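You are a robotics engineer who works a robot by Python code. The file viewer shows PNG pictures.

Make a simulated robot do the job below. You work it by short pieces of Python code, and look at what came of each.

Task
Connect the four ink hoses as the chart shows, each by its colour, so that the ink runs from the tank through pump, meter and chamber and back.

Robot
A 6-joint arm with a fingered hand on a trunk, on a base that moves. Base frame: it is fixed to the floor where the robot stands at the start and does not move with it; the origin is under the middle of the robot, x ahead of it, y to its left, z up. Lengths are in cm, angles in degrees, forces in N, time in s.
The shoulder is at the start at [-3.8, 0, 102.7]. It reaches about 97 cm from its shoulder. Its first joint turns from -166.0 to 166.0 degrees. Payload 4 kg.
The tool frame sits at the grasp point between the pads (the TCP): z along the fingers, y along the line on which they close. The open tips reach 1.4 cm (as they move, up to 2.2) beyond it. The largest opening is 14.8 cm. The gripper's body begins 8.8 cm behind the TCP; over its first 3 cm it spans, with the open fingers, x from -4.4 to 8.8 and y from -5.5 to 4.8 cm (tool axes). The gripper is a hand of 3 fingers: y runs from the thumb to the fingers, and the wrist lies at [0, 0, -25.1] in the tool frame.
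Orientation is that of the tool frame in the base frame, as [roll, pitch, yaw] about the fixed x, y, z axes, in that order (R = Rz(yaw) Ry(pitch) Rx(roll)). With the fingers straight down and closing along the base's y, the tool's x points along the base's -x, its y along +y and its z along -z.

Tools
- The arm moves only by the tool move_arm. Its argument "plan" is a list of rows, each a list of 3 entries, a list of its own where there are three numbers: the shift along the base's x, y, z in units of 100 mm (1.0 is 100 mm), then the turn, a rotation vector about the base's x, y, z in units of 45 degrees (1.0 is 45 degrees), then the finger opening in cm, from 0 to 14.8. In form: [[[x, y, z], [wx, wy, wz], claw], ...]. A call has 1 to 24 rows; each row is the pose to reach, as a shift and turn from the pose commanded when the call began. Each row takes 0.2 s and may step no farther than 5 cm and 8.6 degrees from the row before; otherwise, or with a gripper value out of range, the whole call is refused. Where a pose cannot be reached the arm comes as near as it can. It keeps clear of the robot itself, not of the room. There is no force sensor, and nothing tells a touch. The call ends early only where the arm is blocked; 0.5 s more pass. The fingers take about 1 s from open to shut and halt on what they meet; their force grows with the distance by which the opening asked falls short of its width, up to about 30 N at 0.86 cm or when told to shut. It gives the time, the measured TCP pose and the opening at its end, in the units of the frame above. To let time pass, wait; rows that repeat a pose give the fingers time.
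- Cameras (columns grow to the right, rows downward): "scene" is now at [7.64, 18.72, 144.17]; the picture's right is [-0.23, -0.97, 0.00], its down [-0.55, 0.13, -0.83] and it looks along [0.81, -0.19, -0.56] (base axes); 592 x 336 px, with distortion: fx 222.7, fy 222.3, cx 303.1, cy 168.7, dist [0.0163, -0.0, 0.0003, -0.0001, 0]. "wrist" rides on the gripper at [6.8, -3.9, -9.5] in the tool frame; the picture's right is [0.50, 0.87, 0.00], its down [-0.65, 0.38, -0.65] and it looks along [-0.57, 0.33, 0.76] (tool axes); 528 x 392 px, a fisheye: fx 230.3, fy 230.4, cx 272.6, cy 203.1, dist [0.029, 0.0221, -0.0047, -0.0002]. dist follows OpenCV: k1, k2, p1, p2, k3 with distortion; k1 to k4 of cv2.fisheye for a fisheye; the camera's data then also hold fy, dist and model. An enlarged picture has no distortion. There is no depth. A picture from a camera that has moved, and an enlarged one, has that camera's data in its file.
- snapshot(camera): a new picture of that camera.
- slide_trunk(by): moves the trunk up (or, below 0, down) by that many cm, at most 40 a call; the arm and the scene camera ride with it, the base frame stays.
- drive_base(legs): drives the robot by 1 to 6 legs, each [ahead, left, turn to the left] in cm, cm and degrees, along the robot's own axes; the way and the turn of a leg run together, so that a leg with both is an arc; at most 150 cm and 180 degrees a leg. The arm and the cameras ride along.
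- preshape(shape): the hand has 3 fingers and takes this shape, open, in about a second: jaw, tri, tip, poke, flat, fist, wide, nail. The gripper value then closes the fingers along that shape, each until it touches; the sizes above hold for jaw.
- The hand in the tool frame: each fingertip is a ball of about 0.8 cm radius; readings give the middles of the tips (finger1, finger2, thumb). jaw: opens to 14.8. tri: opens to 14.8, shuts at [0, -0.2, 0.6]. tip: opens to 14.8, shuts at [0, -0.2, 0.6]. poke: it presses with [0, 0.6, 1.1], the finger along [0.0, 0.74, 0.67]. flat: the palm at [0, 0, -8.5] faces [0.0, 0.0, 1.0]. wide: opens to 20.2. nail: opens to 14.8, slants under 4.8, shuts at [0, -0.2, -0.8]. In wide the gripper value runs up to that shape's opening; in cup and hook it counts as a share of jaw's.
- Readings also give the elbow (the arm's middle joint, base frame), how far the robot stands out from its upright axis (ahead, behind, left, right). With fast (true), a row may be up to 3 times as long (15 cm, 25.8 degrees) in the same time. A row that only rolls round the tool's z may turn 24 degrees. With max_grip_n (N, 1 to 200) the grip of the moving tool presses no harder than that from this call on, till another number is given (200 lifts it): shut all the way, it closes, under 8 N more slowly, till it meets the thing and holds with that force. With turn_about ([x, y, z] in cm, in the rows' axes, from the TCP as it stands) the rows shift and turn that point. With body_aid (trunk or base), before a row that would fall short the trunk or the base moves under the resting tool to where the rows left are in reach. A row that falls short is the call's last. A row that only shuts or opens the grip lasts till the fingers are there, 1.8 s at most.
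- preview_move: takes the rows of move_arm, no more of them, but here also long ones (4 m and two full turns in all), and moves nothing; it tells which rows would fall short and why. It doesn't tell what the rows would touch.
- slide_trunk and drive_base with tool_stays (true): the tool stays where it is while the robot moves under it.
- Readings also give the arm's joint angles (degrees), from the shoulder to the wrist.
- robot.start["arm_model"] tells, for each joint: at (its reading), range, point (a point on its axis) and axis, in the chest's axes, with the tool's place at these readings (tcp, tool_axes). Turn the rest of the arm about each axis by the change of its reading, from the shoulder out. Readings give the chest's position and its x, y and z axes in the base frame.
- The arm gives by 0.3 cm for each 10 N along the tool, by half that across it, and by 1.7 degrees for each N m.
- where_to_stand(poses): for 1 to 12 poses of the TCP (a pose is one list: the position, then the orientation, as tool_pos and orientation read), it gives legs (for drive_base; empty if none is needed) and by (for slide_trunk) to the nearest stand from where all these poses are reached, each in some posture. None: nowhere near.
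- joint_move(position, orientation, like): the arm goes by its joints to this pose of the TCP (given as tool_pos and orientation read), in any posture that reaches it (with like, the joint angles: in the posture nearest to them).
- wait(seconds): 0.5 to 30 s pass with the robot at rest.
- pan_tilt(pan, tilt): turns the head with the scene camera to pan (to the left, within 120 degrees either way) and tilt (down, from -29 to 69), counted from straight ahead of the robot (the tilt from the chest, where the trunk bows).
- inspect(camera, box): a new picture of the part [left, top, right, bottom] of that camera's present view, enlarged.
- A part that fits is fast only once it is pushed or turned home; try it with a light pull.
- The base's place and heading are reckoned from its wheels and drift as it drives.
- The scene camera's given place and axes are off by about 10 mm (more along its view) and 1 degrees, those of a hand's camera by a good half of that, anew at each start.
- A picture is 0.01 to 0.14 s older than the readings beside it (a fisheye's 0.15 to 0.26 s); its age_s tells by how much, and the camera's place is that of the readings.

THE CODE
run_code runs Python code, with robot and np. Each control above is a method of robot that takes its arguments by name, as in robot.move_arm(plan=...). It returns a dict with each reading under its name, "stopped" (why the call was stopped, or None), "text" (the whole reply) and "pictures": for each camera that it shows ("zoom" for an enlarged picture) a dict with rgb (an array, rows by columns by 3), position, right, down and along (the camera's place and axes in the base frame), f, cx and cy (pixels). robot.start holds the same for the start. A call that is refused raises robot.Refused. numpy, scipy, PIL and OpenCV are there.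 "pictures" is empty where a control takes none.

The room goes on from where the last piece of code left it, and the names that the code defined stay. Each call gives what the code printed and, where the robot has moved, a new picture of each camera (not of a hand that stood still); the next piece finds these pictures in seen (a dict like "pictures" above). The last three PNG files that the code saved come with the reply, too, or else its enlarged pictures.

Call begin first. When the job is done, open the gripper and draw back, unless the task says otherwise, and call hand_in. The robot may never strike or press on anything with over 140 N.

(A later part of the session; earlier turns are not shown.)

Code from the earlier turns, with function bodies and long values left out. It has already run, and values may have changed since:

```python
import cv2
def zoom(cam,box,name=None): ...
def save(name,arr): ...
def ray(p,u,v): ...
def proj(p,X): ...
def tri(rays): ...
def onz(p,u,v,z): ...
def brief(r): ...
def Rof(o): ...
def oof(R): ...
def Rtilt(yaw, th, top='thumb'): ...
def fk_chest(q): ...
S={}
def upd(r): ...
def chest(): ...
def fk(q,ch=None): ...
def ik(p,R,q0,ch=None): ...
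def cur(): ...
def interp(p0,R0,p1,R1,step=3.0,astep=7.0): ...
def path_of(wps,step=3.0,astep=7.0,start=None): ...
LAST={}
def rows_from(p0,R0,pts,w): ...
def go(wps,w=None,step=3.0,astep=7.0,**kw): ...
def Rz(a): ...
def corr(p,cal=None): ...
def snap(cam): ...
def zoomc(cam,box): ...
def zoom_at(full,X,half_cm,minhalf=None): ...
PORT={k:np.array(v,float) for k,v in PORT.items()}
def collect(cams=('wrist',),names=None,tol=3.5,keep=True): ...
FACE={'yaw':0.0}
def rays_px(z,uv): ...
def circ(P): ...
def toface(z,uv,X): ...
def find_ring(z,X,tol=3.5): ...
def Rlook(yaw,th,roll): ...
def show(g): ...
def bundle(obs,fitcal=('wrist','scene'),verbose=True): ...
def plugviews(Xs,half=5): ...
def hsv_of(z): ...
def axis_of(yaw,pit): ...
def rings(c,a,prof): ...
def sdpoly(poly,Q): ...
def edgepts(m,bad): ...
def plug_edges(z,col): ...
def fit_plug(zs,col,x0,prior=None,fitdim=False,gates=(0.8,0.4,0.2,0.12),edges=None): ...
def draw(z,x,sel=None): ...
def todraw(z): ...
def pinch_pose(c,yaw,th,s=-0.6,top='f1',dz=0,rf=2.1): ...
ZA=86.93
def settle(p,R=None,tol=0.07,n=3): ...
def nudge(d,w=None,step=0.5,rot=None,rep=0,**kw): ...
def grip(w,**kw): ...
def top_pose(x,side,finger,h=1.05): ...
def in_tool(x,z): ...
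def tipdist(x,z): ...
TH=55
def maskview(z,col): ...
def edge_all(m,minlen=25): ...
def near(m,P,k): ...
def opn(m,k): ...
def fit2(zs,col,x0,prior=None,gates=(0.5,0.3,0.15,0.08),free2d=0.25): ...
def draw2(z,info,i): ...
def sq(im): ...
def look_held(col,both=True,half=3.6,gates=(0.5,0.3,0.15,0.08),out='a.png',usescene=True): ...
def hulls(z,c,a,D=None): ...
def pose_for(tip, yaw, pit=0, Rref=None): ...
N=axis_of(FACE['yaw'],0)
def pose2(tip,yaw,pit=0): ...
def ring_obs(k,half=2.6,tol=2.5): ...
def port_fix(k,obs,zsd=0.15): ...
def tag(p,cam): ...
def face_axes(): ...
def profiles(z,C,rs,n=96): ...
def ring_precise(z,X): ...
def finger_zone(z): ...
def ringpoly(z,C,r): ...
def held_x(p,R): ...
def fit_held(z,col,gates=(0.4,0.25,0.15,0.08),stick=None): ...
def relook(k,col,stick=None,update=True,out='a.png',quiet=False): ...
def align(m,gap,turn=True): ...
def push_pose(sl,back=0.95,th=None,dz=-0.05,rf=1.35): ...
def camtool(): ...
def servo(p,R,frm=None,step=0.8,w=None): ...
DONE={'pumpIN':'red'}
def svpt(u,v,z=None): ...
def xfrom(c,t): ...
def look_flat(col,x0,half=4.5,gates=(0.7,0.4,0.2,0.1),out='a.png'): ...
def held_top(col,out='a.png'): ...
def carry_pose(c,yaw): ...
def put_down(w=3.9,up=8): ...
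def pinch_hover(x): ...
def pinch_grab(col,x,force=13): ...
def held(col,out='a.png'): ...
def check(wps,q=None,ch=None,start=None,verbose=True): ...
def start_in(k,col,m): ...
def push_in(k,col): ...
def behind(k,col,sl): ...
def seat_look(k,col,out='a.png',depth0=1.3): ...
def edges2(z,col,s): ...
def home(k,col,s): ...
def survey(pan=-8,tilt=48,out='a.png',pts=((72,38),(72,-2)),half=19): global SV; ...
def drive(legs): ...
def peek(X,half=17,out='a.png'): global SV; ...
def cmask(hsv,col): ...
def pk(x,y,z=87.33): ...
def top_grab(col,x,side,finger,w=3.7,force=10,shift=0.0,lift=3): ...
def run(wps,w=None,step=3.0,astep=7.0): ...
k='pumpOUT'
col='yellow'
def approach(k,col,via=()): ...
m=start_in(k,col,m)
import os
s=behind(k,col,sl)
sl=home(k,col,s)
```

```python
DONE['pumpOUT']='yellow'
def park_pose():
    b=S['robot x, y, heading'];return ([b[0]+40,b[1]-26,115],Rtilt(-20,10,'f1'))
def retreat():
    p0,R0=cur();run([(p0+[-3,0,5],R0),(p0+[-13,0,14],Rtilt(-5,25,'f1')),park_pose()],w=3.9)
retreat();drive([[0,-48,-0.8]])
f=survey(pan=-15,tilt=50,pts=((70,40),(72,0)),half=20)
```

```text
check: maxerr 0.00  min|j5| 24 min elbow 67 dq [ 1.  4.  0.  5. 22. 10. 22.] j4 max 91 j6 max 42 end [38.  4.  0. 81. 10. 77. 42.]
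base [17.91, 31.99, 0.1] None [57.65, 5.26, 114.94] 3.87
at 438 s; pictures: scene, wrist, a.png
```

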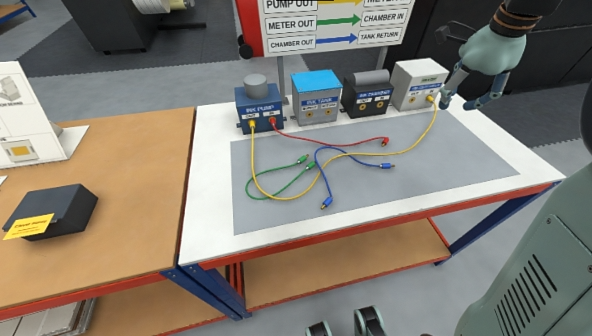

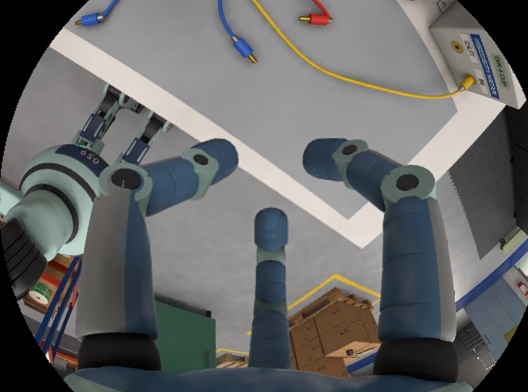

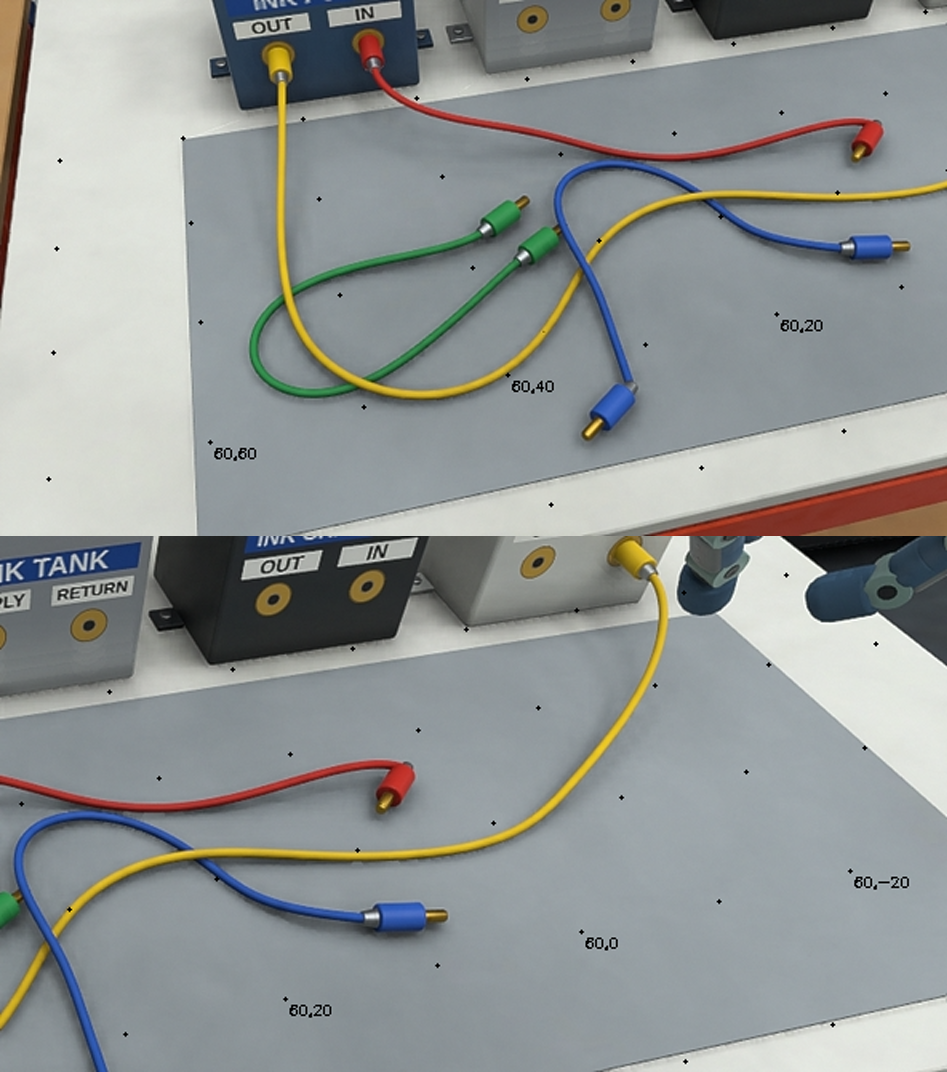

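```python
G1=xfrom((503,216),(528,200));G2=xfrom((540,244),(564,228));print(G1,G2)
drive([[0,-10,0]])
pp,RR=top_pose(G1,1,'f1')
run([([66,20,108],Rtilt(10,0,'f1')),(pp+[0,0,10],RR),(pp+[0,0,5],RR)],w=3.9);upd(robot.wait(seconds=0.5))
G1=look_flat('green',G1,out='b.png')
```

```text
[ 74.1   36.56  86.93 -63.86   0.  ] [ 70.57  34.62  86.93 -64.04   0.  ]
base [17.86, 22.42, 0.0] None [57.6, -4.59, 114.96] 3.87
check: maxerr 0.00  min|j5| 67 min elbow 66 dq [4. 3. 0. 3. 1. 3. 1.] j4 max 9 j6 max 49 end [-14.  32.   0.  71.  -3.  67.  49.]
plug green [ 73.91  36.9   86.88 -59.2    0.57] rms 0.52 [[158, 60, 35, 0]] score 35
at 444 s; pictures: scene, wrist, b.png
```

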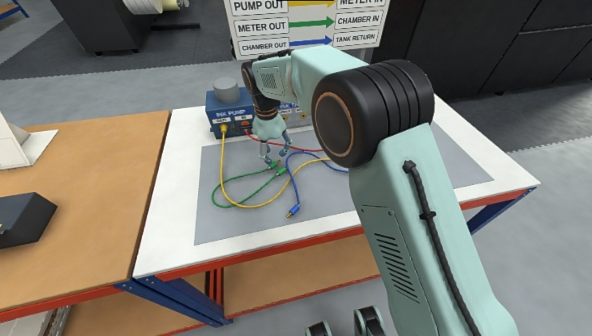

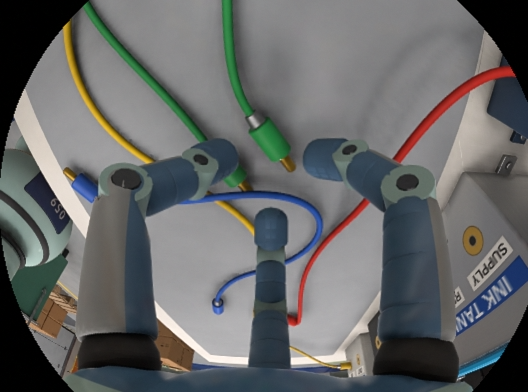

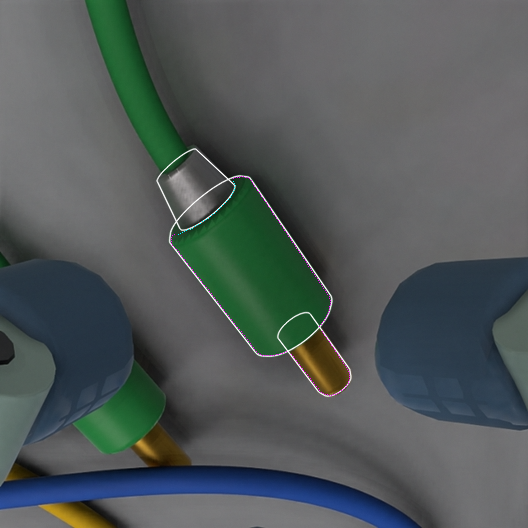

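```python
x=top_grab('green',G1,1,'f1')
run([carry_pose([75,25,92],-85),carry_pose([73,8,93],-85),carry_pose([75,-2,92],-55),carry_pose([79,-4.5,90],-15)],step=1.5,astep=6)
upd(robot.wait(seconds=0.5));held_top('green','b.png');G1=put_down(up=4);print(G1)
p0,R0=cur();run([(p0+[-8,3,8],R0),park_pose()])
f=survey(pan=-12,tilt=50,pts=((70,36),(72,0)),half=19)
```

```text
target [73.53 36.67 87.56] at [73.4  36.47 87.63] [73.33, 36.45, 87.69]
{'stopped': None, 'time_s': 450.2, 'tool_pos': [73.2, 36.63, 90.65], 'orientation': [-179.8, -0.1, 61.1], 'width': 2.0, 'fingertips': [[1.72, 0.74, 0.58], [-1.56, 0.54, 0.43], [0.05, -1.17, 0.45]], 'joint angles': [-14.5, 32.4, 0.0, 73.7, -2.8, 63.5, 44.5]}
held [ 73.34  37.28  89.76 -73.58   2.54] rms 1.10 [[51, 33, 50, 140]]
  f1 axial -0.11 radial 1.49  f2 axial 2.05 radial 1.09  th axial -0.30 radial 1.18 | plug in tool [ 0.6  -0.19  0.9 ] [-0.7   0.71 -0.05]
check: maxerr 0.00  min|j5| 64 min elbow 24 dq [3. 4. 0. 9. 1. 4. 8.] j4 max 4 j6 max 53 end [ 24.  58.   0.  24.   4.  89. -53.]
held [ 79.12  -4.75  89.86 -15.32   3.84] rms 0.99 [[60, 32, 51, 135]]
  f1 axial -0.09 radial 1.50  f2 axial 2.07 radial 1.08  th axial -0.27 radial 1.18 | plug in tool [ 0.6  -0.2   0.92] [-0.7   0.71 -0.07]
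[ 79.18  -4.62  86.93 -14.86   0.  ]
check: maxerr 0.00  min|j5| 75 min elbow 20 dq [ 1. 11.  0. 19.  1.  8.  6.] j4 max 10 j6 max 55 end [37.  3.  0. 82.  9. 76. 43.]
at 469 s; pictures: scene, wrist, b.png, a.png
```

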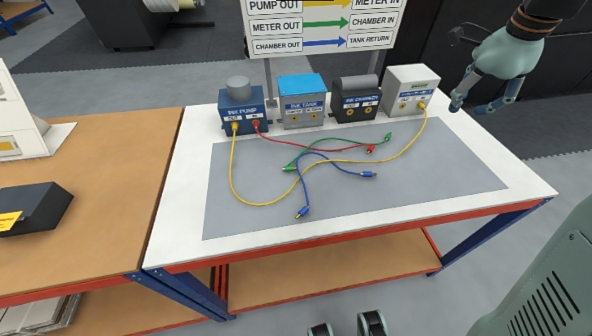

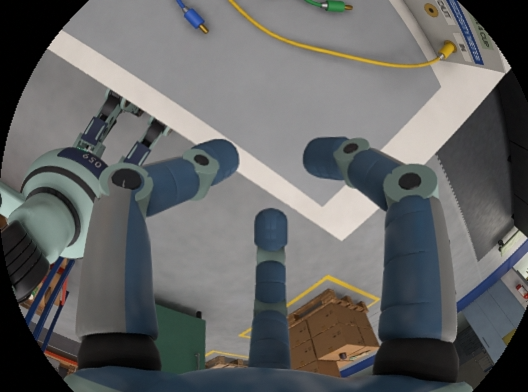

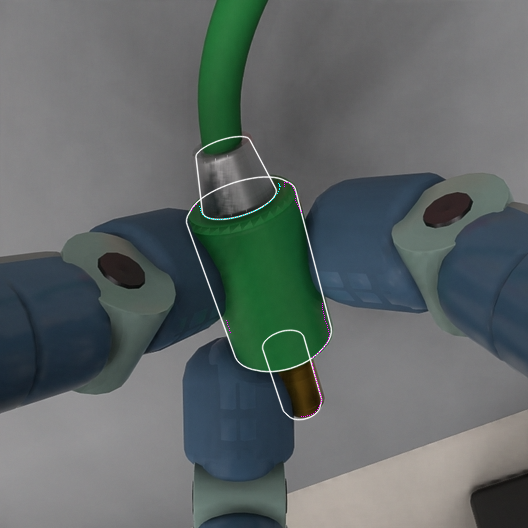

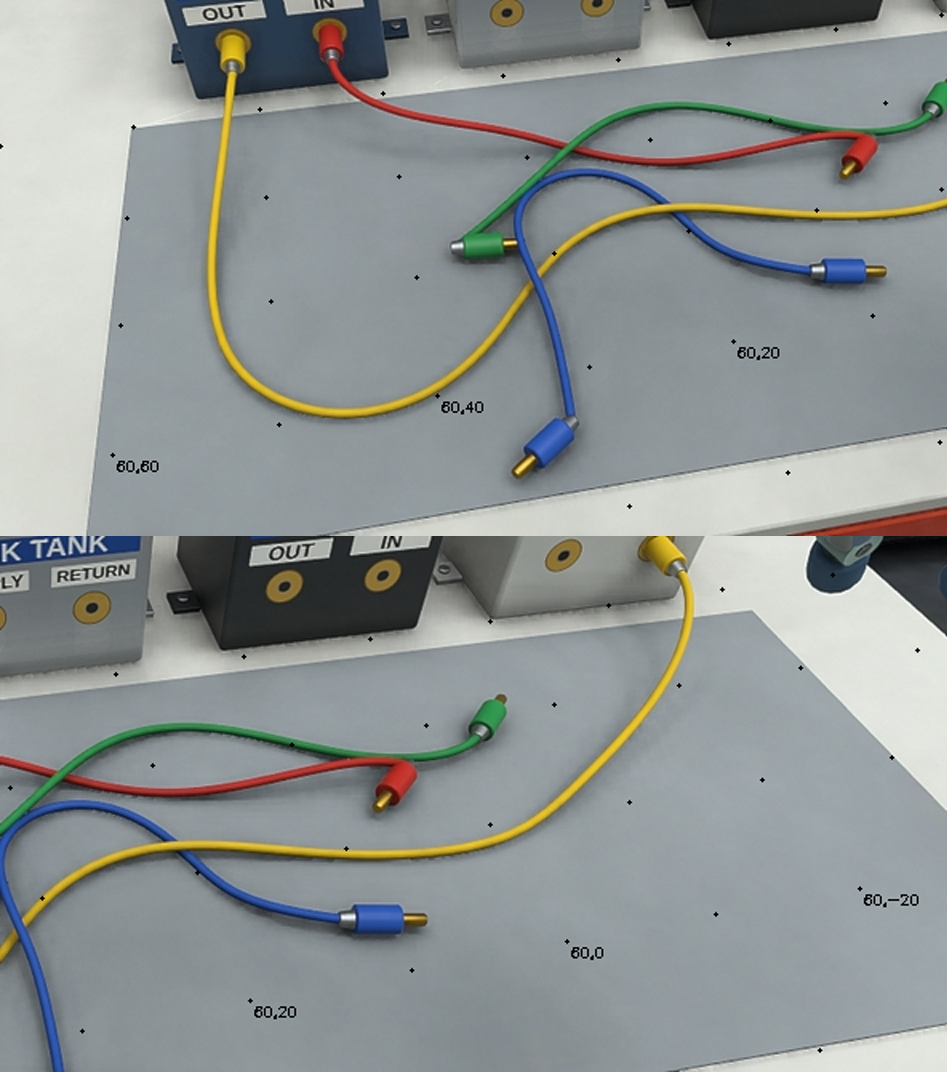

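```python
G1=xfrom((488,717),(502,697));print(G1)
ph,RR=pinch_hover(G1)
wps=[([72,-4,102],Rtilt(-5,25,'f1')),(ph+[0,0,4],RR),(ph,RR)]
check(wps+[pinch_pose([G1[0],G1[1],ZA],G1[3],TH)])
```

```text
[ 79.43  -4.36  86.93 -47.93   0.  ]
check: maxerr 2.32  min|j5| 12 min elbow 82 dq [ 3.  3.  0.  5. 36.  9. 42.] j4 max 91 j6 max 172 end [ 12.  33.   0.  94. -87.  27. 172.]
at 469 s; pictures: none, as the robot has not moved
```

```python
def scan(poses,ys,dx=0):
    c,C=chest();b=S['robot x, y, heading']
    for y in ys:
        ch=(c+[dx,y-b[1],0],C);row=[]
        for p,R in poses:
            best=None
            for q0 in ([0,35,0,80,-70,40,140],[0,35,0,80,80,40,-30],[0,35,0,80,0,70,-100],[0,35,0,80,0,70,60]):
                q,e=ik(np.array(p,float),R,q0,ch)
                if e<0.05 and q[5]>0 and best is None: best=q
            row.append('-' if best is None else str(best[[3,4,5,6]].round(0)))
        print(y,*row)
scan([pinch_pose([G1[0],G1[1],ZA],G1[3],TH),(ph,RR),pinch_pose(PORT['chIN']-5*N,-2.3,TH),pinch_pose(PORT['chIN']-1.2*N,-2.3,TH)],[-40,-30,-20,-10,0,10,20,30])
```

```text
-40 - - [ 62. -76.  38. 153.] [ 50. -68.  38. 142.]
-30 - - [ 80. -91.  30. 167.] [ 70. -82.  29. 156.]
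-20 - - - [ 83. -99.  21. 169.]
-10 [  92.  -80.   56. -172.] - - -
0 [  99.  -89.   47. -168.] [ 102.  -86.   49. -170.] - -
10 [ 102.  -98.   39. -166.] [ 105.  -95.   41. -168.] [ 99. 146.  15. -90.] [ 90. 135.  11. -79.]
20 [ 100. -108.   31. -164.] [ 105. -105.   32. -165.] [ 92. 115.  20. -64.] [ 83. 103.  17. -51.]
30 [  95. -115.   23. -163.] [  99. -114.   23. -164.] [ 81.  94.  26. -47.] [ 71.  83.  25. -34.]
at 469 s; pictures: none, as the robot has not moved
```

```python
G2=xfrom((484,246),(518,243));print(G2)
pp,RR=top_pose(G2,1,'f1')
run([([66,20,108],Rtilt(-10,0,'f1')),(pp+[0,0,10],RR),(pp+[0,0,5],RR)],w=3.9);upd(robot.wait(seconds=0.5))
G2=look_flat('green',G2,out='b.png')
```

```text
[ 71.46  34.89  86.93 -95.6    0.  ]
check: maxerr 0.00  min|j5| 63 min elbow 75 dq [4. 3. 0. 2. 2. 3. 3.] j4 max 10 j6 max 80 end [-14.  27.   0.  79.  -3.  63.  80.]
plug green [ 71.53  35.01  86.89 -97.67  -0.94] rms 1.02 [[154, 32, 32, 0]] score 28
at 473 s; pictures: scene, wrist, b.png
```

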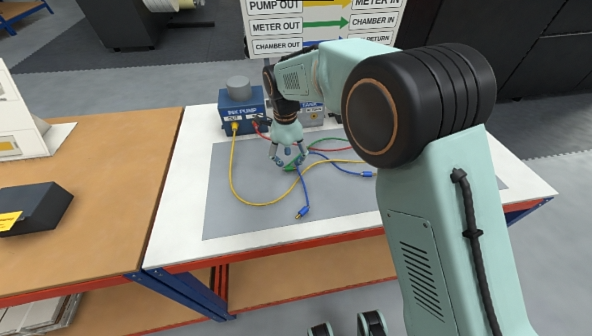

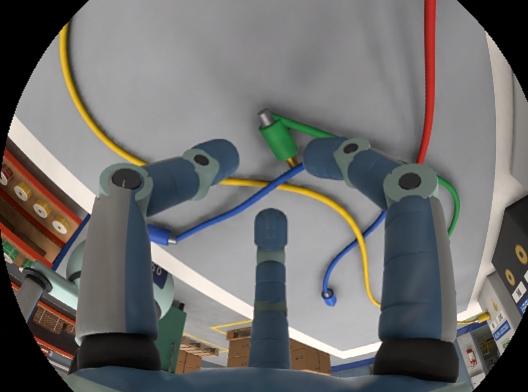

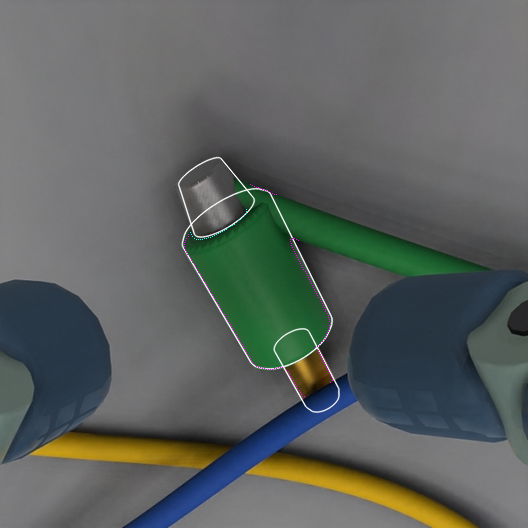

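```python
z=LAST['flat'];a=axis_of(G2[3],0);l=np.array([-a[1],a[0],0])
for uv in [(245,190),(300,218),(350,240),(400,258),(440,272)]:
    for zz in (86.35,86.9):
        P=onz(z,*uv,zz)-G2[:3];print(uv,zz,'ax %.2f lat %.2f'%(P@a,P@l),end=' | ')
    print()
for uv in [(320,405),(250,455),(180,500)]:
    P=onz(z,*uv,87.0)-G2[:3];print('blue ax %.2f lat %.2f'%(P@a,P@l))
```

```text
(245, 190) 86.35 ax -1.43 lat 0.45 | (245, 190) 86.9 ax -1.60 lat 0.54 | 
(300, 218) 86.35 ax -0.52 lat 1.11 | (300, 218) 86.9 ax -0.72 lat 1.17 | 
(350, 240) 86.35 ax 0.28 lat 1.76 | (350, 240) 86.9 ax 0.05 lat 1.80 | 
(400, 258) 86.35 ax 1.04 lat 2.46 | (400, 258) 86.9 ax 0.79 lat 2.47 | 
(440, 272) 86.35 ax 1.66 lat 3.03 | (440, 272) 86.9 ax 1.38 lat 3.02 | 
blue ax 2.91 lat -0.08
blue ax 3.36 lat -1.92
blue ax 3.72 lat -3.87
at 473 s; pictures: none, as the robot has not moved
```

```python
def poke(start,moves,az,z=87.33,tilt=-14,via=()):
    RR=Rtilt(az,tilt,'f1');tipf=np.array([4.8*0.866,2.4,0.6]);P=np.r_[start,z]
    run(list(via)+[(P+[0,0,5]-RR@tipf,RR)],w=8);upd(robot.wait(seconds=0.5))
    servo(P-RR@tipf,RR,step=1.0);upd(robot.wait(seconds=0.5))
    p,R=camtool();print('tips',p+np.array(S['fingertips'])@R.T)
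    for d in moves: nudge(np.r_[d,0],step=0.35)
    upd(robot.wait(seconds=0.5))
poke([69.2,36.5],[[2.1,0.3],[1.9,-0.3]],178,via=[([72,36,97],Rtilt(90,0,'f1'))])
nudge([-0.6,0.3,0]);nudge([0,0,5],step=1.5,rep=1);upd(robot.wait(seconds=0.5))
z=zoom_at(snap('wrist'),[72.5,34.5,87],7);save('a.png',z['rgb'])
```

```text
check: maxerr 0.00  min|j5| 48 min elbow 72 dq [0. 0. 0. 1. 1. 2. 7.] j4 max 11 j6 max 97 end [-16.  23.   0.  87. -10.  48. -97.]
tips [[69.15 36.56 87.27]
 [76.26 40.44 89.01]
 [76.09 32.16 88.97]]
at 488 s; pictures: scene, wrist, a.png
```

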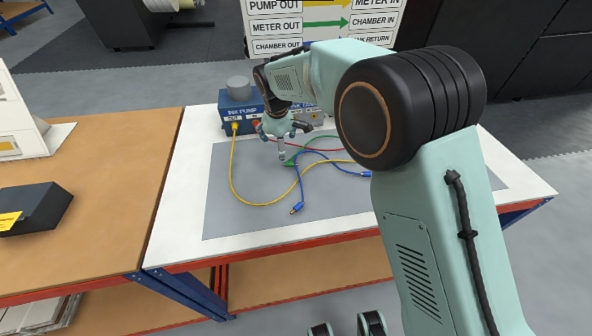

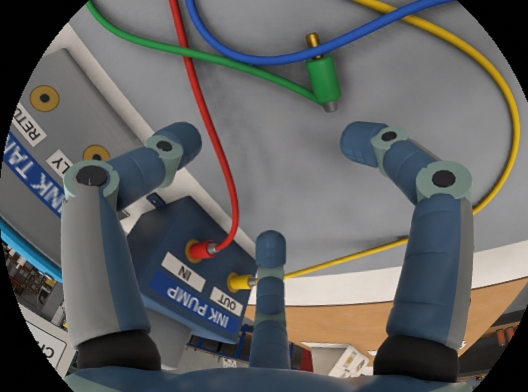

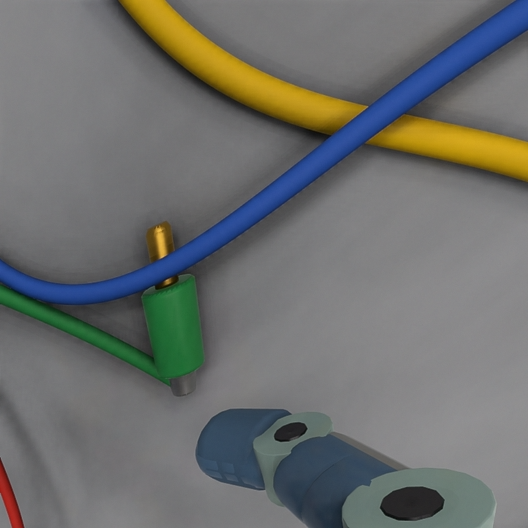

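```python
def topmap(X,half=8,out='a.png',cam='wrist',z0=86.7,pts=()):
    zz=zoom_at(snap(cam),np.r_[X[:2],z0],half*1.15);n=640;g=np.linspace(half,-half,n);A,B=np.meshgrid(g,g,indexing='ij')
    uv=proj(zz,np.c_[X[0]+A.ravel(),X[1]+B.ravel(),np.full(n*n,z0)]).astype(np.float32)
    im=cv2.remap(zz['rgb'],uv[:,0].reshape(n,n),uv[:,1].reshape(n,n),cv2.INTER_LINEAR)
    px=lambda x,y:(int((X[1]+half-y)/(2*half)*n),int((X[0]+half-x)/(2*half)*n))
    for gx in range(int(X[0]-half)//2*2,int(X[0]+half)+2,2):
        for gy in range(int(X[1]-half)//2*2,int(X[1]+half)+2,2):
            cv2.circle(im,px(gx,gy),1,(255,255,255),-1)
            if gx%4==0 and gy%4==0: cv2.putText(im,'%d,%d'%(gx,gy),px(gx,gy),0,0.35,(255,255,255))
    for P in pts: cv2.circle(im,px(*P[:2]),int(1.05/(2*half)*n),(255,0,255),1)
    save(out,im)
c=onz(z,175,328,ZA);t=onz(z,160,224,ZA);G2=np.r_[c,np.degrees(np.arctan2(t[1]-c[1],t[0]-c[0])),0];print(G2)
run([([74,35,98],Rtilt(90,0,'f1')),([73,33,96],Rtilt(-30,0,'f1'))],w=8);upd(robot.wait(seconds=0.5))
G2=look_flat('green',G2,out='b.png');topmap(G2)
```

```text
[  73.35   34.39   86.93 -103.21    0.  ]
check: maxerr 0.00  min|j5| 51 min elbow 66 dq [0. 0. 0. 1. 1. 2. 7.] j4 max 10 j6 max 102 end [-11.  28.   0.  72.  -2.  69. 102.]
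plug green [  73.39   34.5    86.88 -102.61   -0.26] rms 0.85 [[127, 45, 25, 0]] score 28
at 496 s; pictures: scene, wrist, b.png, a.png
```

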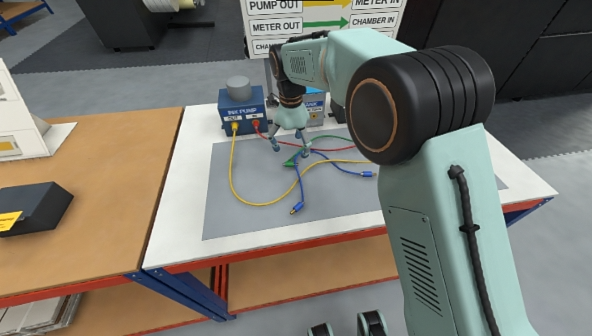

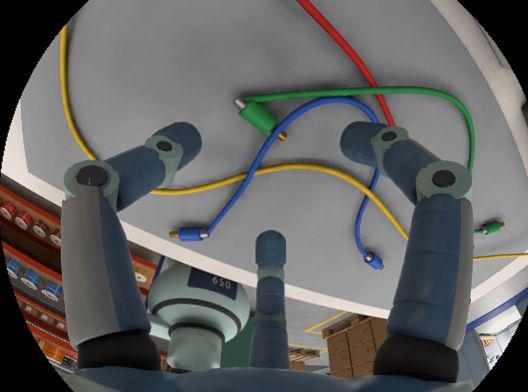

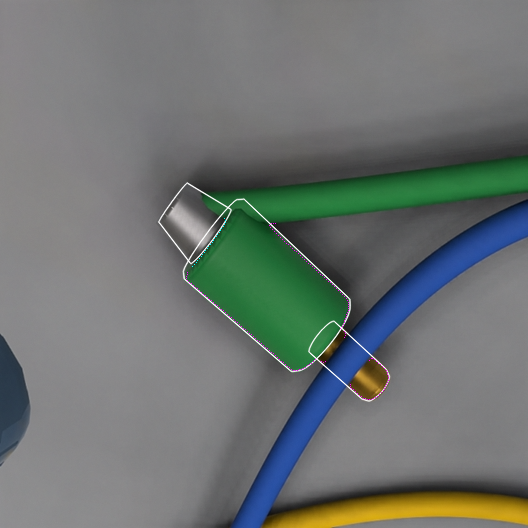

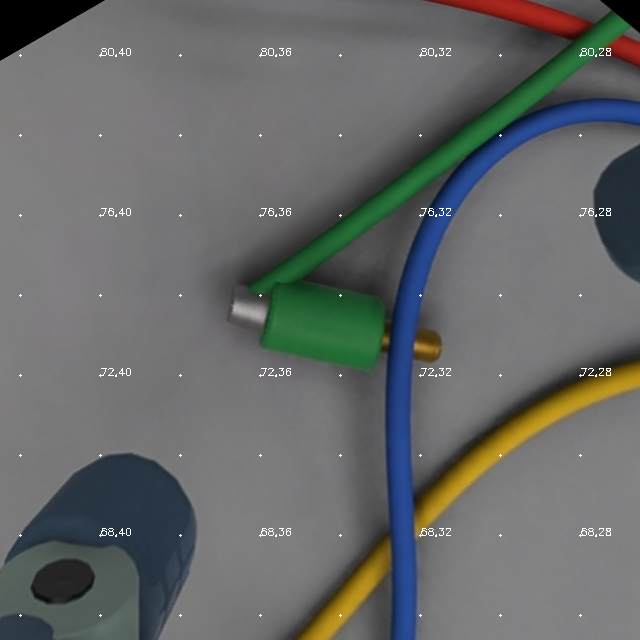

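```python
poke([74.6,31.0],[[-1.8,0.1],[-1.3,0.6],[-0.7,0.7]],0)
nudge([0.5,-0.6,0]);nudge([0,0,6],step=1.5,rep=1);p0,R0=cur();run([(p0+[3,1.5,1],Rtilt(-20,0,'f1'))]);upd(robot.wait(seconds=0.5))
topmap(np.array([73,34,0]))
```

```text
check: maxerr 0.00  min|j5| 69 min elbow 66 dq [1. 1. 0. 1. 1. 3. 7.] j4 max 2 j6 max 102 end [-9. 34.  0. 66.  1. 84. 69.]
tips [[74.63 30.96 87.29]
 [67.64 26.77 89.14]
 [67.6  35.06 89.08]]
check: maxerr 0.00  min|j5| 65 min elbow 75 dq [1. 2. 0. 2. 2. 4. 6.] j4 max 2 j6 max 93 end [-12.  23.   0.  81.  -2.  65.  93.]
at 508 s; pictures: scene, wrist, a.png
```

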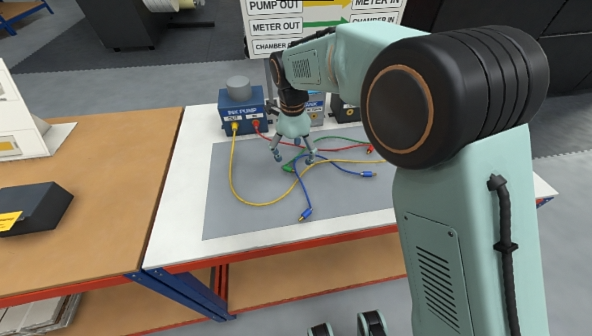

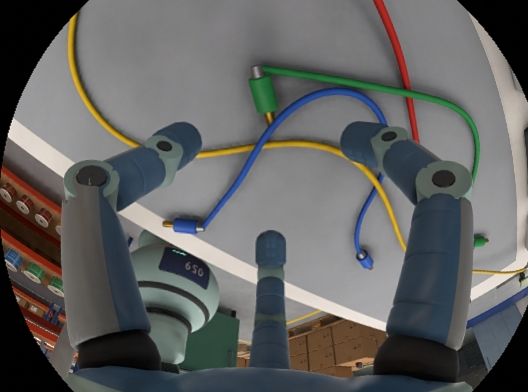

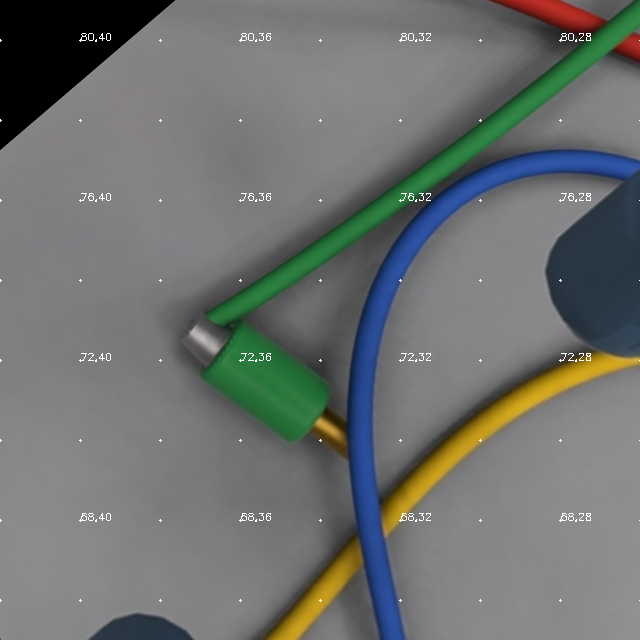

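```python
G2=np.array([71.5,35.35,ZA,-127,0]);pp,RR=top_pose(G2,1,'f1')
run([(pp+[0,0,5],RR)],w=3.9);upd(robot.wait(seconds=0.5));G2=look_flat('green',G2,out='b.png')
x=top_grab('green',G2,1,'f1',w=3.6,lift=0.5)
nudge([0.6,1.2,0.5]);nudge([0,0,4],step=1.0,rep=1);upd(robot.wait(seconds=0.5));x=held_top('green')
```

```text
check: maxerr 0.00  min|j5| 63 min elbow 79 dq [1. 2. 0. 1. 0. 1. 7.] j4 max 3 j6 max 112 end [-14.  28.   0.  79.  -3.  63. 112.]
plug green [  71.6    35.48   86.85 -126.06   -0.18] rms 0.88 [[156, 33, 43, 0]] score 31
target [71.24 35.74 87.56] at [71.24 35.69 87.67] [71.16, 35.77, 87.72]
{'stopped': None, 'time_s': 514.4, 'tool_pos': [71.27, 35.82, 88.11], 'orientation': [179.9, -0.2, -6.5], 'width': 1.88, 'fingertips': [[1.76, 1.08, 0.53], [-1.07, 0.28, 0.31], [0.0, -1.48, 0.47]], 'joint angles': [-14.2, 30.7, 0.0, 81.4, -3.4, 57.4, 112.4]}
held [  71.65   35.31   87.34 -120.85    1.02] rms 0.94 [[63, 53, 37, 103]]
  f1 axial -0.10 radial 1.49  f2 axial 0.35 radial 1.52  th axial -1.70 radial 1.25 | plug in tool [0.38 0.57 0.8 ] [-0.41  0.91 -0.02]
held [  72.18   36.26   91.78 -120.93    1.85] rms 0.89 [[71, 52, 41, 100]]
  f1 axial -0.17 radial 1.55  f2 axial 0.27 radial 1.52  th axial -1.77 radial 1.26 | plug in tool [0.32 0.63 0.9 ] [-0.41  0.91 -0.03]
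at 517 s; pictures: scene, wrist, b.png, a.png
```

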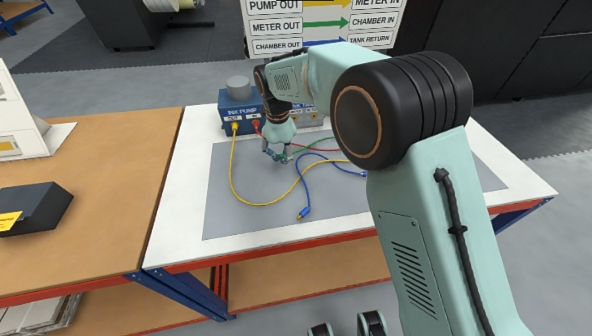

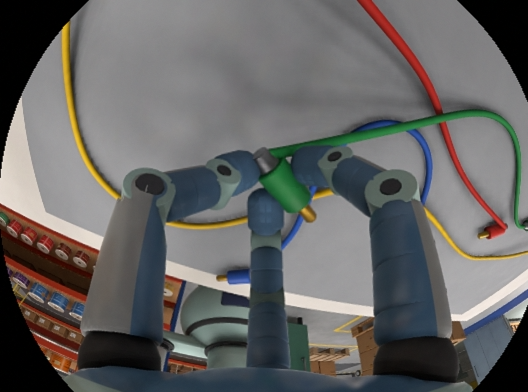

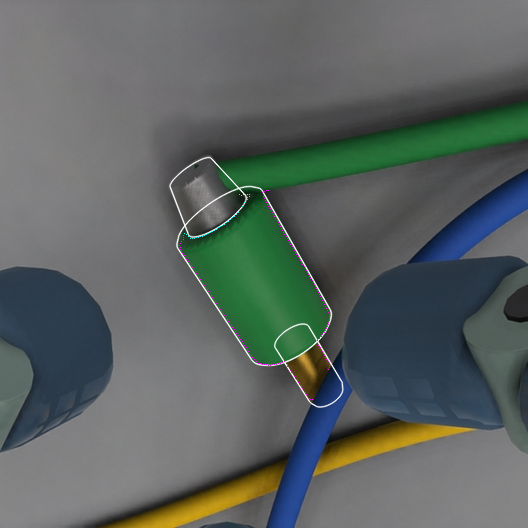

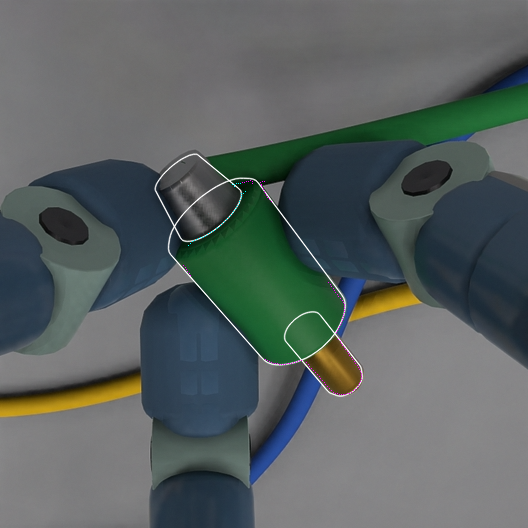

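```python
run([carry_pose([66,27,99],-115),carry_pose([61,12,103],-95)],step=2,astep=6)
drive([[0,-10,0]])
run([carry_pose([59,-12,98],-75),carry_pose([61,-24,93],-35),carry_pose([66,-25,90],0)],step=2,astep=6)
upd(robot.wait(seconds=0.5));held_top('green','b.png');G2=put_down(up=4);print(G2)
p0,R0=cur();run([(p0+[-3,2,10],R0),park_pose()])
f=survey(pan=-15,tilt=50,pts=((70,28),(72,-8)),half=19)
```

```text
check: maxerr 0.00  min|j5| 64 min elbow 76 dq [4. 3. 0. 3. 1. 1. 7.] j4 max 3 j6 max 113 end [13.  5.  0. 96.  3. 69. 57.]
base [17.48, 12.33, -0.1] None [60.49, 3.04, 104.1] 1.87
check: maxerr 0.00  min|j5| 63 min elbow 63 dq [3. 3. 0. 4. 1. 1. 9.] j4 max 8 j6 max 65 end [ 38.  40.   0.  63.   8.  69. -65.]
held [ 66.04 -24.91  89.94   0.35   3.07] rms 0.82 [[69, 54, 36, 99]]
  f1 axial -0.19 radial 1.56  f2 axial 0.25 radial 1.40  th axial -1.68 radial 1.24 | plug in tool [0.29 0.66 0.93] [-0.41  0.91 -0.05]
[ 66.07 -25.3   86.93   0.42   0.  ]
check: maxerr 0.00  min|j5| 70 min elbow 62 dq [1. 3. 0. 1. 1. 2. 8.] j4 max 12 j6 max 65 end [38.  3.  0. 82. 10. 76. 42.]
at 537 s; pictures: scene, wrist, b.png, a.png
```

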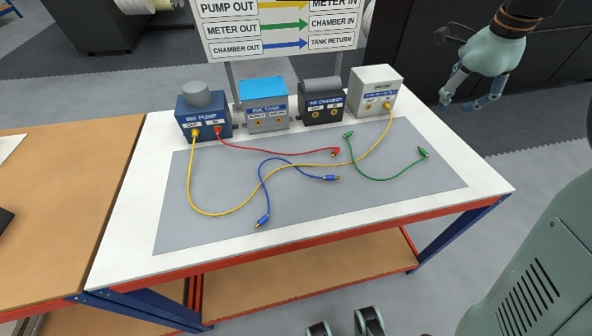

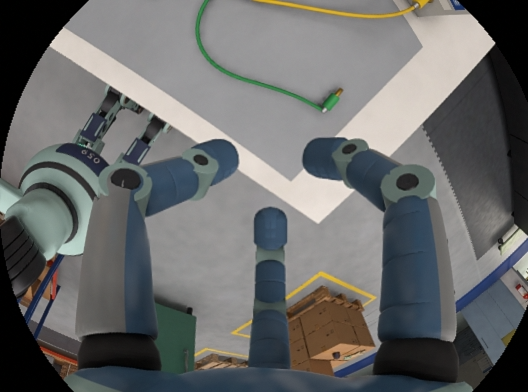

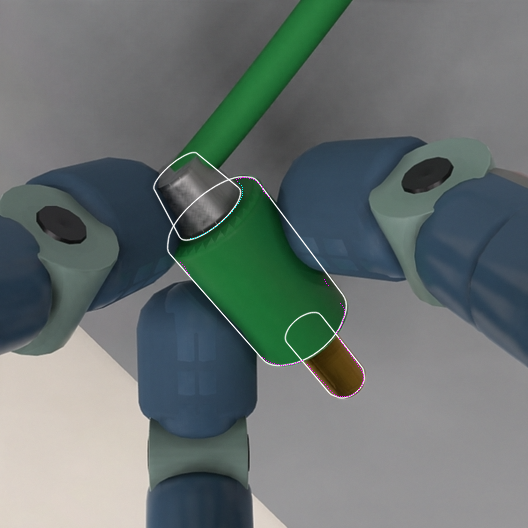

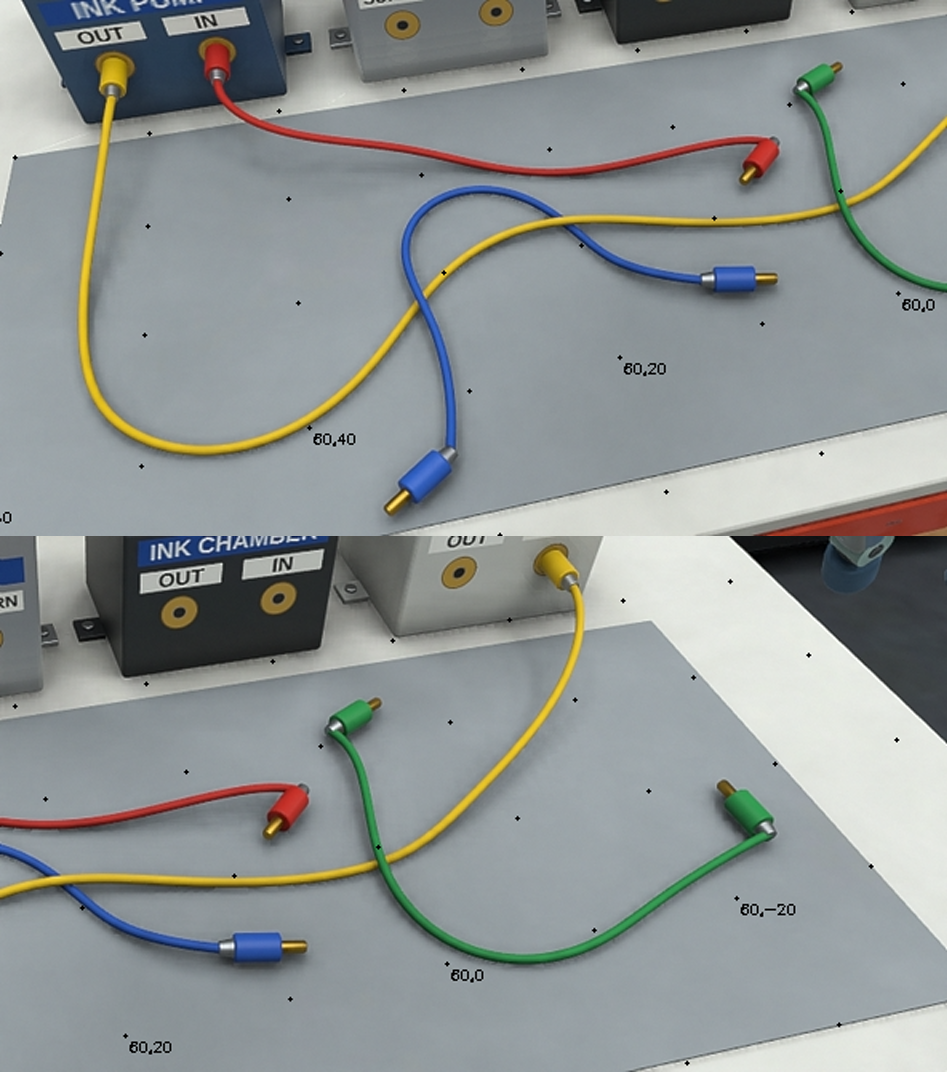

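```python
G1=xfrom((353,715),(380,702));print(G1)
drive([[4,0,0]])
pp,RR=top_pose(G1,1,'f1')
run([(pp+[-6,0,12],RR),(pp+[0,0,5],RR)],w=3.9);upd(robot.wait(seconds=0.5));G1=look_flat('green',G1,out='b.png')
x=top_grab('green',G1,1,'f1',lift=1.5)
run([carry_pose([80.5,-3.5,88.5],8)],step=1,astep=6)
G1=put_down(up=4);upd(robot.wait(seconds=0.5));G1=look_flat('green',G1,out='c.png')
```

```text
[ 82.19  -3.27  86.93 -71.46   0.  ]
base [22.04, 12.81, -0.3] None [61.55, -13.85, 114.86] 3.89
check: maxerr 0.00  min|j5| 73 min elbow 56 dq [3. 4. 0. 4. 1. 1. 2.] j4 max 10 j6 max 41 end [15. 40.  0. 56.  3. 74. 26.]
plug green [ 81.92  -2.98  86.84 -65.1   -0.24] rms 0.93 [[153, 56, 31, 0]] score 34
target [81.51 -3.17 87.56] at [81.51 -3.07 88.15] [81.49, -3.14, 88.0]
{'stopped': None, 'time_s': 547.1, 'tool_pos': [81.54, -3.16, 89.07], 'orientation': [180.0, 0.0, 54.8], 'width': 2.17, 'fingertips': [[0.41, 0.5, 0.24], [-0.78, 0.4, 0.25], [-0.05, -2.28, 0.6]], 'joint angles': [14.6, 41.0, 0.0, 60.0, 2.9, 68.6, 19.7]}
held [ 82.1   -3.13  87.82 -89.65   4.8 ] rms 1.63 [[16, 0, 16, 44]]
  f1 axial 0.12 radial 1.06  f2 axial 1.03 radial 1.27  th axial -1.15 radial 2.69 | plug in tool [0.46 0.51 1.3 ] [-0.81  0.58 -0.08]
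check: maxerr 0.00  min|j5| 69 min elbow 60 dq [0. 0. 0. 0. 0. 0. 7.] j4 max 3 j6 max 79 end [ 16.  40.   0.  61.   3.  69. -79.]
plug green [ 81.22  -5.74  86.86 -22.01  -0.24] rms 0.93 [[115, 45, 44, 52]] score 1
at 555 s; pictures: scene, wrist, b.png, a.png, c.png
```

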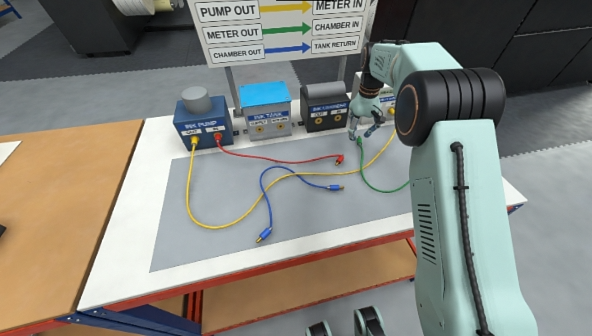

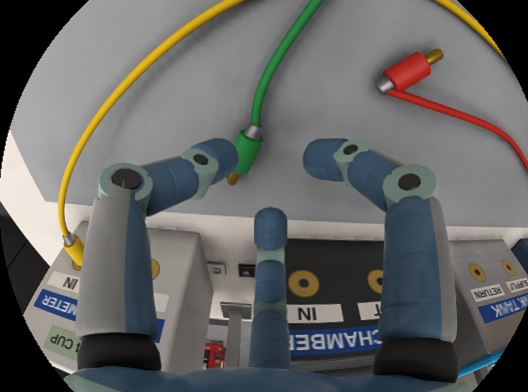

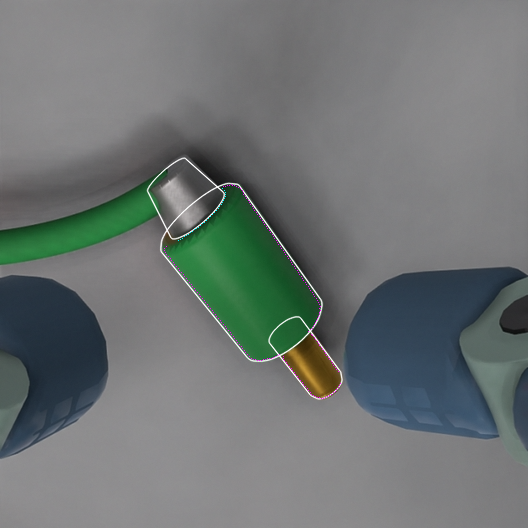

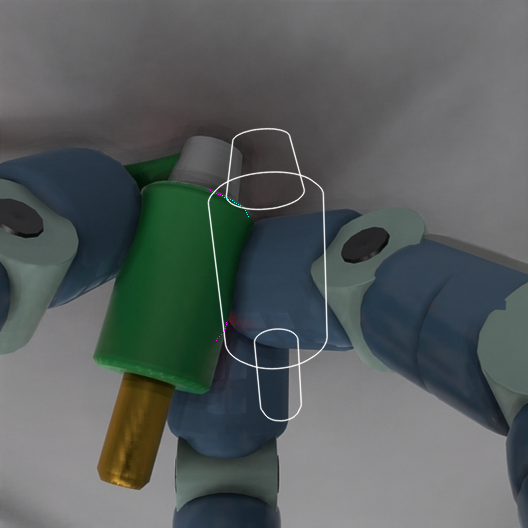

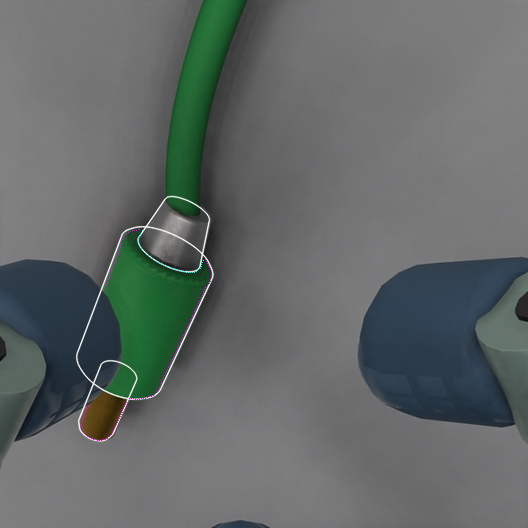

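```python
ph,RR=pinch_hover(G1)
scan([pinch_pose([G1[0],G1[1],ZA],G1[3],TH),(ph,RR),pinch_pose(PORT['chIN']-7*N,-2.3,TH),pinch_pose(PORT['chIN']-1.2*N,-2.3,TH)],[30,36,40,44])
p0,R0=cur();run([(p0+[-6,0,8],R0),([70,-12,103],Rtilt(10,15,'f1'))]);drive([[0,28,0]])
wps=[([74,-2,100],Rtilt(0,25,'f1')),(ph+[0,0,4],RR),(ph,RR)]
run(wps,w=3.6);upd(robot.wait(seconds=0.5));G1=look_flat('green',G1,out='c.png')
```

```text
30 [101. 148.  22. -91.] [106. 146.  22. -89.] [ 94. 105.  30. -61.] [ 81.  95.  26. -47.]
36 [ 93. 130.  22. -76.] [ 99. 129.  23. -75.] [ 86.  95.  33. -52.] [ 72.  84.  31. -38.]
40 [ 87. 119.  22. -66.] [ 93. 118.  23. -66.] [ 78.  88.  36. -46.] [ 64.  78.  34. -32.]
44 [ 80. 107.  23. -55.] [ 86. 108.  24. -56.] [ 70.  82.  39. -40.] [ 53.  71.  38. -25.]
check: maxerr 0.00  min|j5| 60 min elbow 60 dq [1. 4. 0. 4. 1. 1. 6.] j4 max 18 j6 max 81 end [32. 14.  0. 87. 18. 60. 11.]
base [22.35, 41.46, -0.6] None [69.76, 16.47, 102.84] 3.92
check: maxerr 0.00  min|j5| 22 min elbow 61 dq [ 2.  4.  0.  6. 23.  9. 19.] j4 max 113 j6 max 61 end [ 43.  37.   0.  89. 113.  23. -61.]
plug green [ 81.24  -5.82  86.86 -21.95   0.42] rms 0.84 [[131, 48, 35, 14]] score 35
at 568 s; pictures: scene, wrist, c.png
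```

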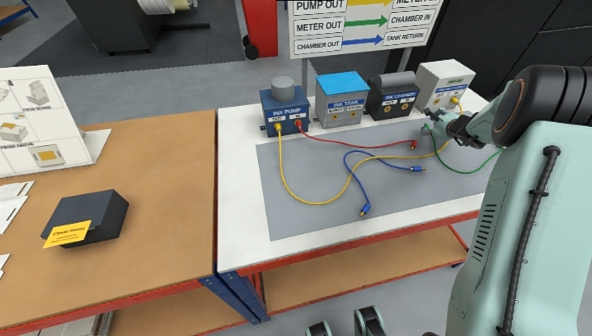

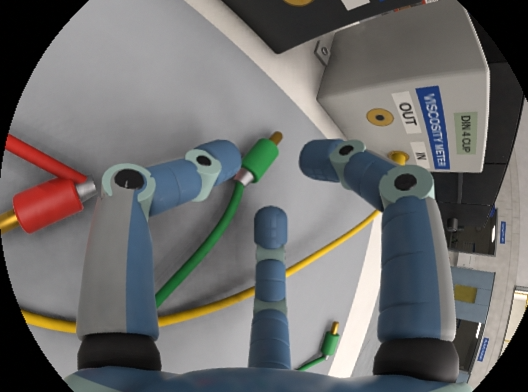

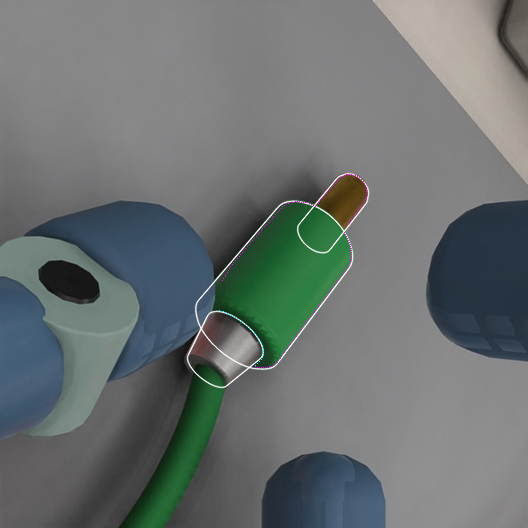

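```python
x=pinch_grab('green',G1);os.rename('a.png','c.png')
k='chIN';col='green'
m=approach(k,col)
```

```text
plug green [ 81.22  -5.83  86.86 -21.2   -0.02] rms 0.92 [[135, 53, 38, 25]] score 34
left to go [-0.19 -0.22 -0.54]
{'stopped': None, 'time_s': 574.9, 'tool_pos': [80.89, -6.0, 92.27], 'orientation': [144.4, -45.3, 23.2], 'width': 2.21, 'fingertips': [[1.02, 0.54, 0.3], [-1.65, 0.73, 0.47], [0.05, -1.69, 0.48]], 'joint angles': [42.9, 39.1, 0.0, 82.3, 101.7, 21.7, -48.5]}
held [ 81.32  -6.09  90.9  -24.11  -2.38] rms 0.79 [[37, 38, 49, 174]]
  f1 axial 0.26 radial 2.07  f2 axial -0.73 radial 1.49  th axial -0.69 radial 1.50 | plug in tool [-0.63 -0.37  1.19] [0.45 0.3  0.84]
check: maxerr 0.00  min|j5| 22 min elbow 59 dq [1. 3. 0. 6. 4. 5. 6.] j4 max 102 j6 max 49 end [ 40.  51.   0.  59.  79.  38. -34.]
check: maxerr 0.00  min|j5| 22 min elbow 76 dq [1. 1. 0. 2. 3. 5. 0.] j4 max 102 j6 max 49 end [ 44.  43.   0.  76.  89.  40. -49.]
gap 3.81 left 0.31 up -0.03 | yaw 4.1 pit 0.0 | ring [91.2  -0.5  91.36] 144 | fit 0.77 [34, 50, 48, 183] in tool [-0.55 -0.35  1.28] tool [83.67 -0.78 92.63]
map shift [-0.53  0.63  0.21]
gap 2.28 left -0.03 up 0.05 | yaw -1.9 pit -0.4 | ring [91.15 -0.47 91.33] 144 | fit 0.77 [40, 45, 51, 179] in tool [-0.58 -0.39  1.24] tool [85.23 -0.13 92.56]
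at 579 s; pictures: scene, wrist, c.png, b.png, a.png
```

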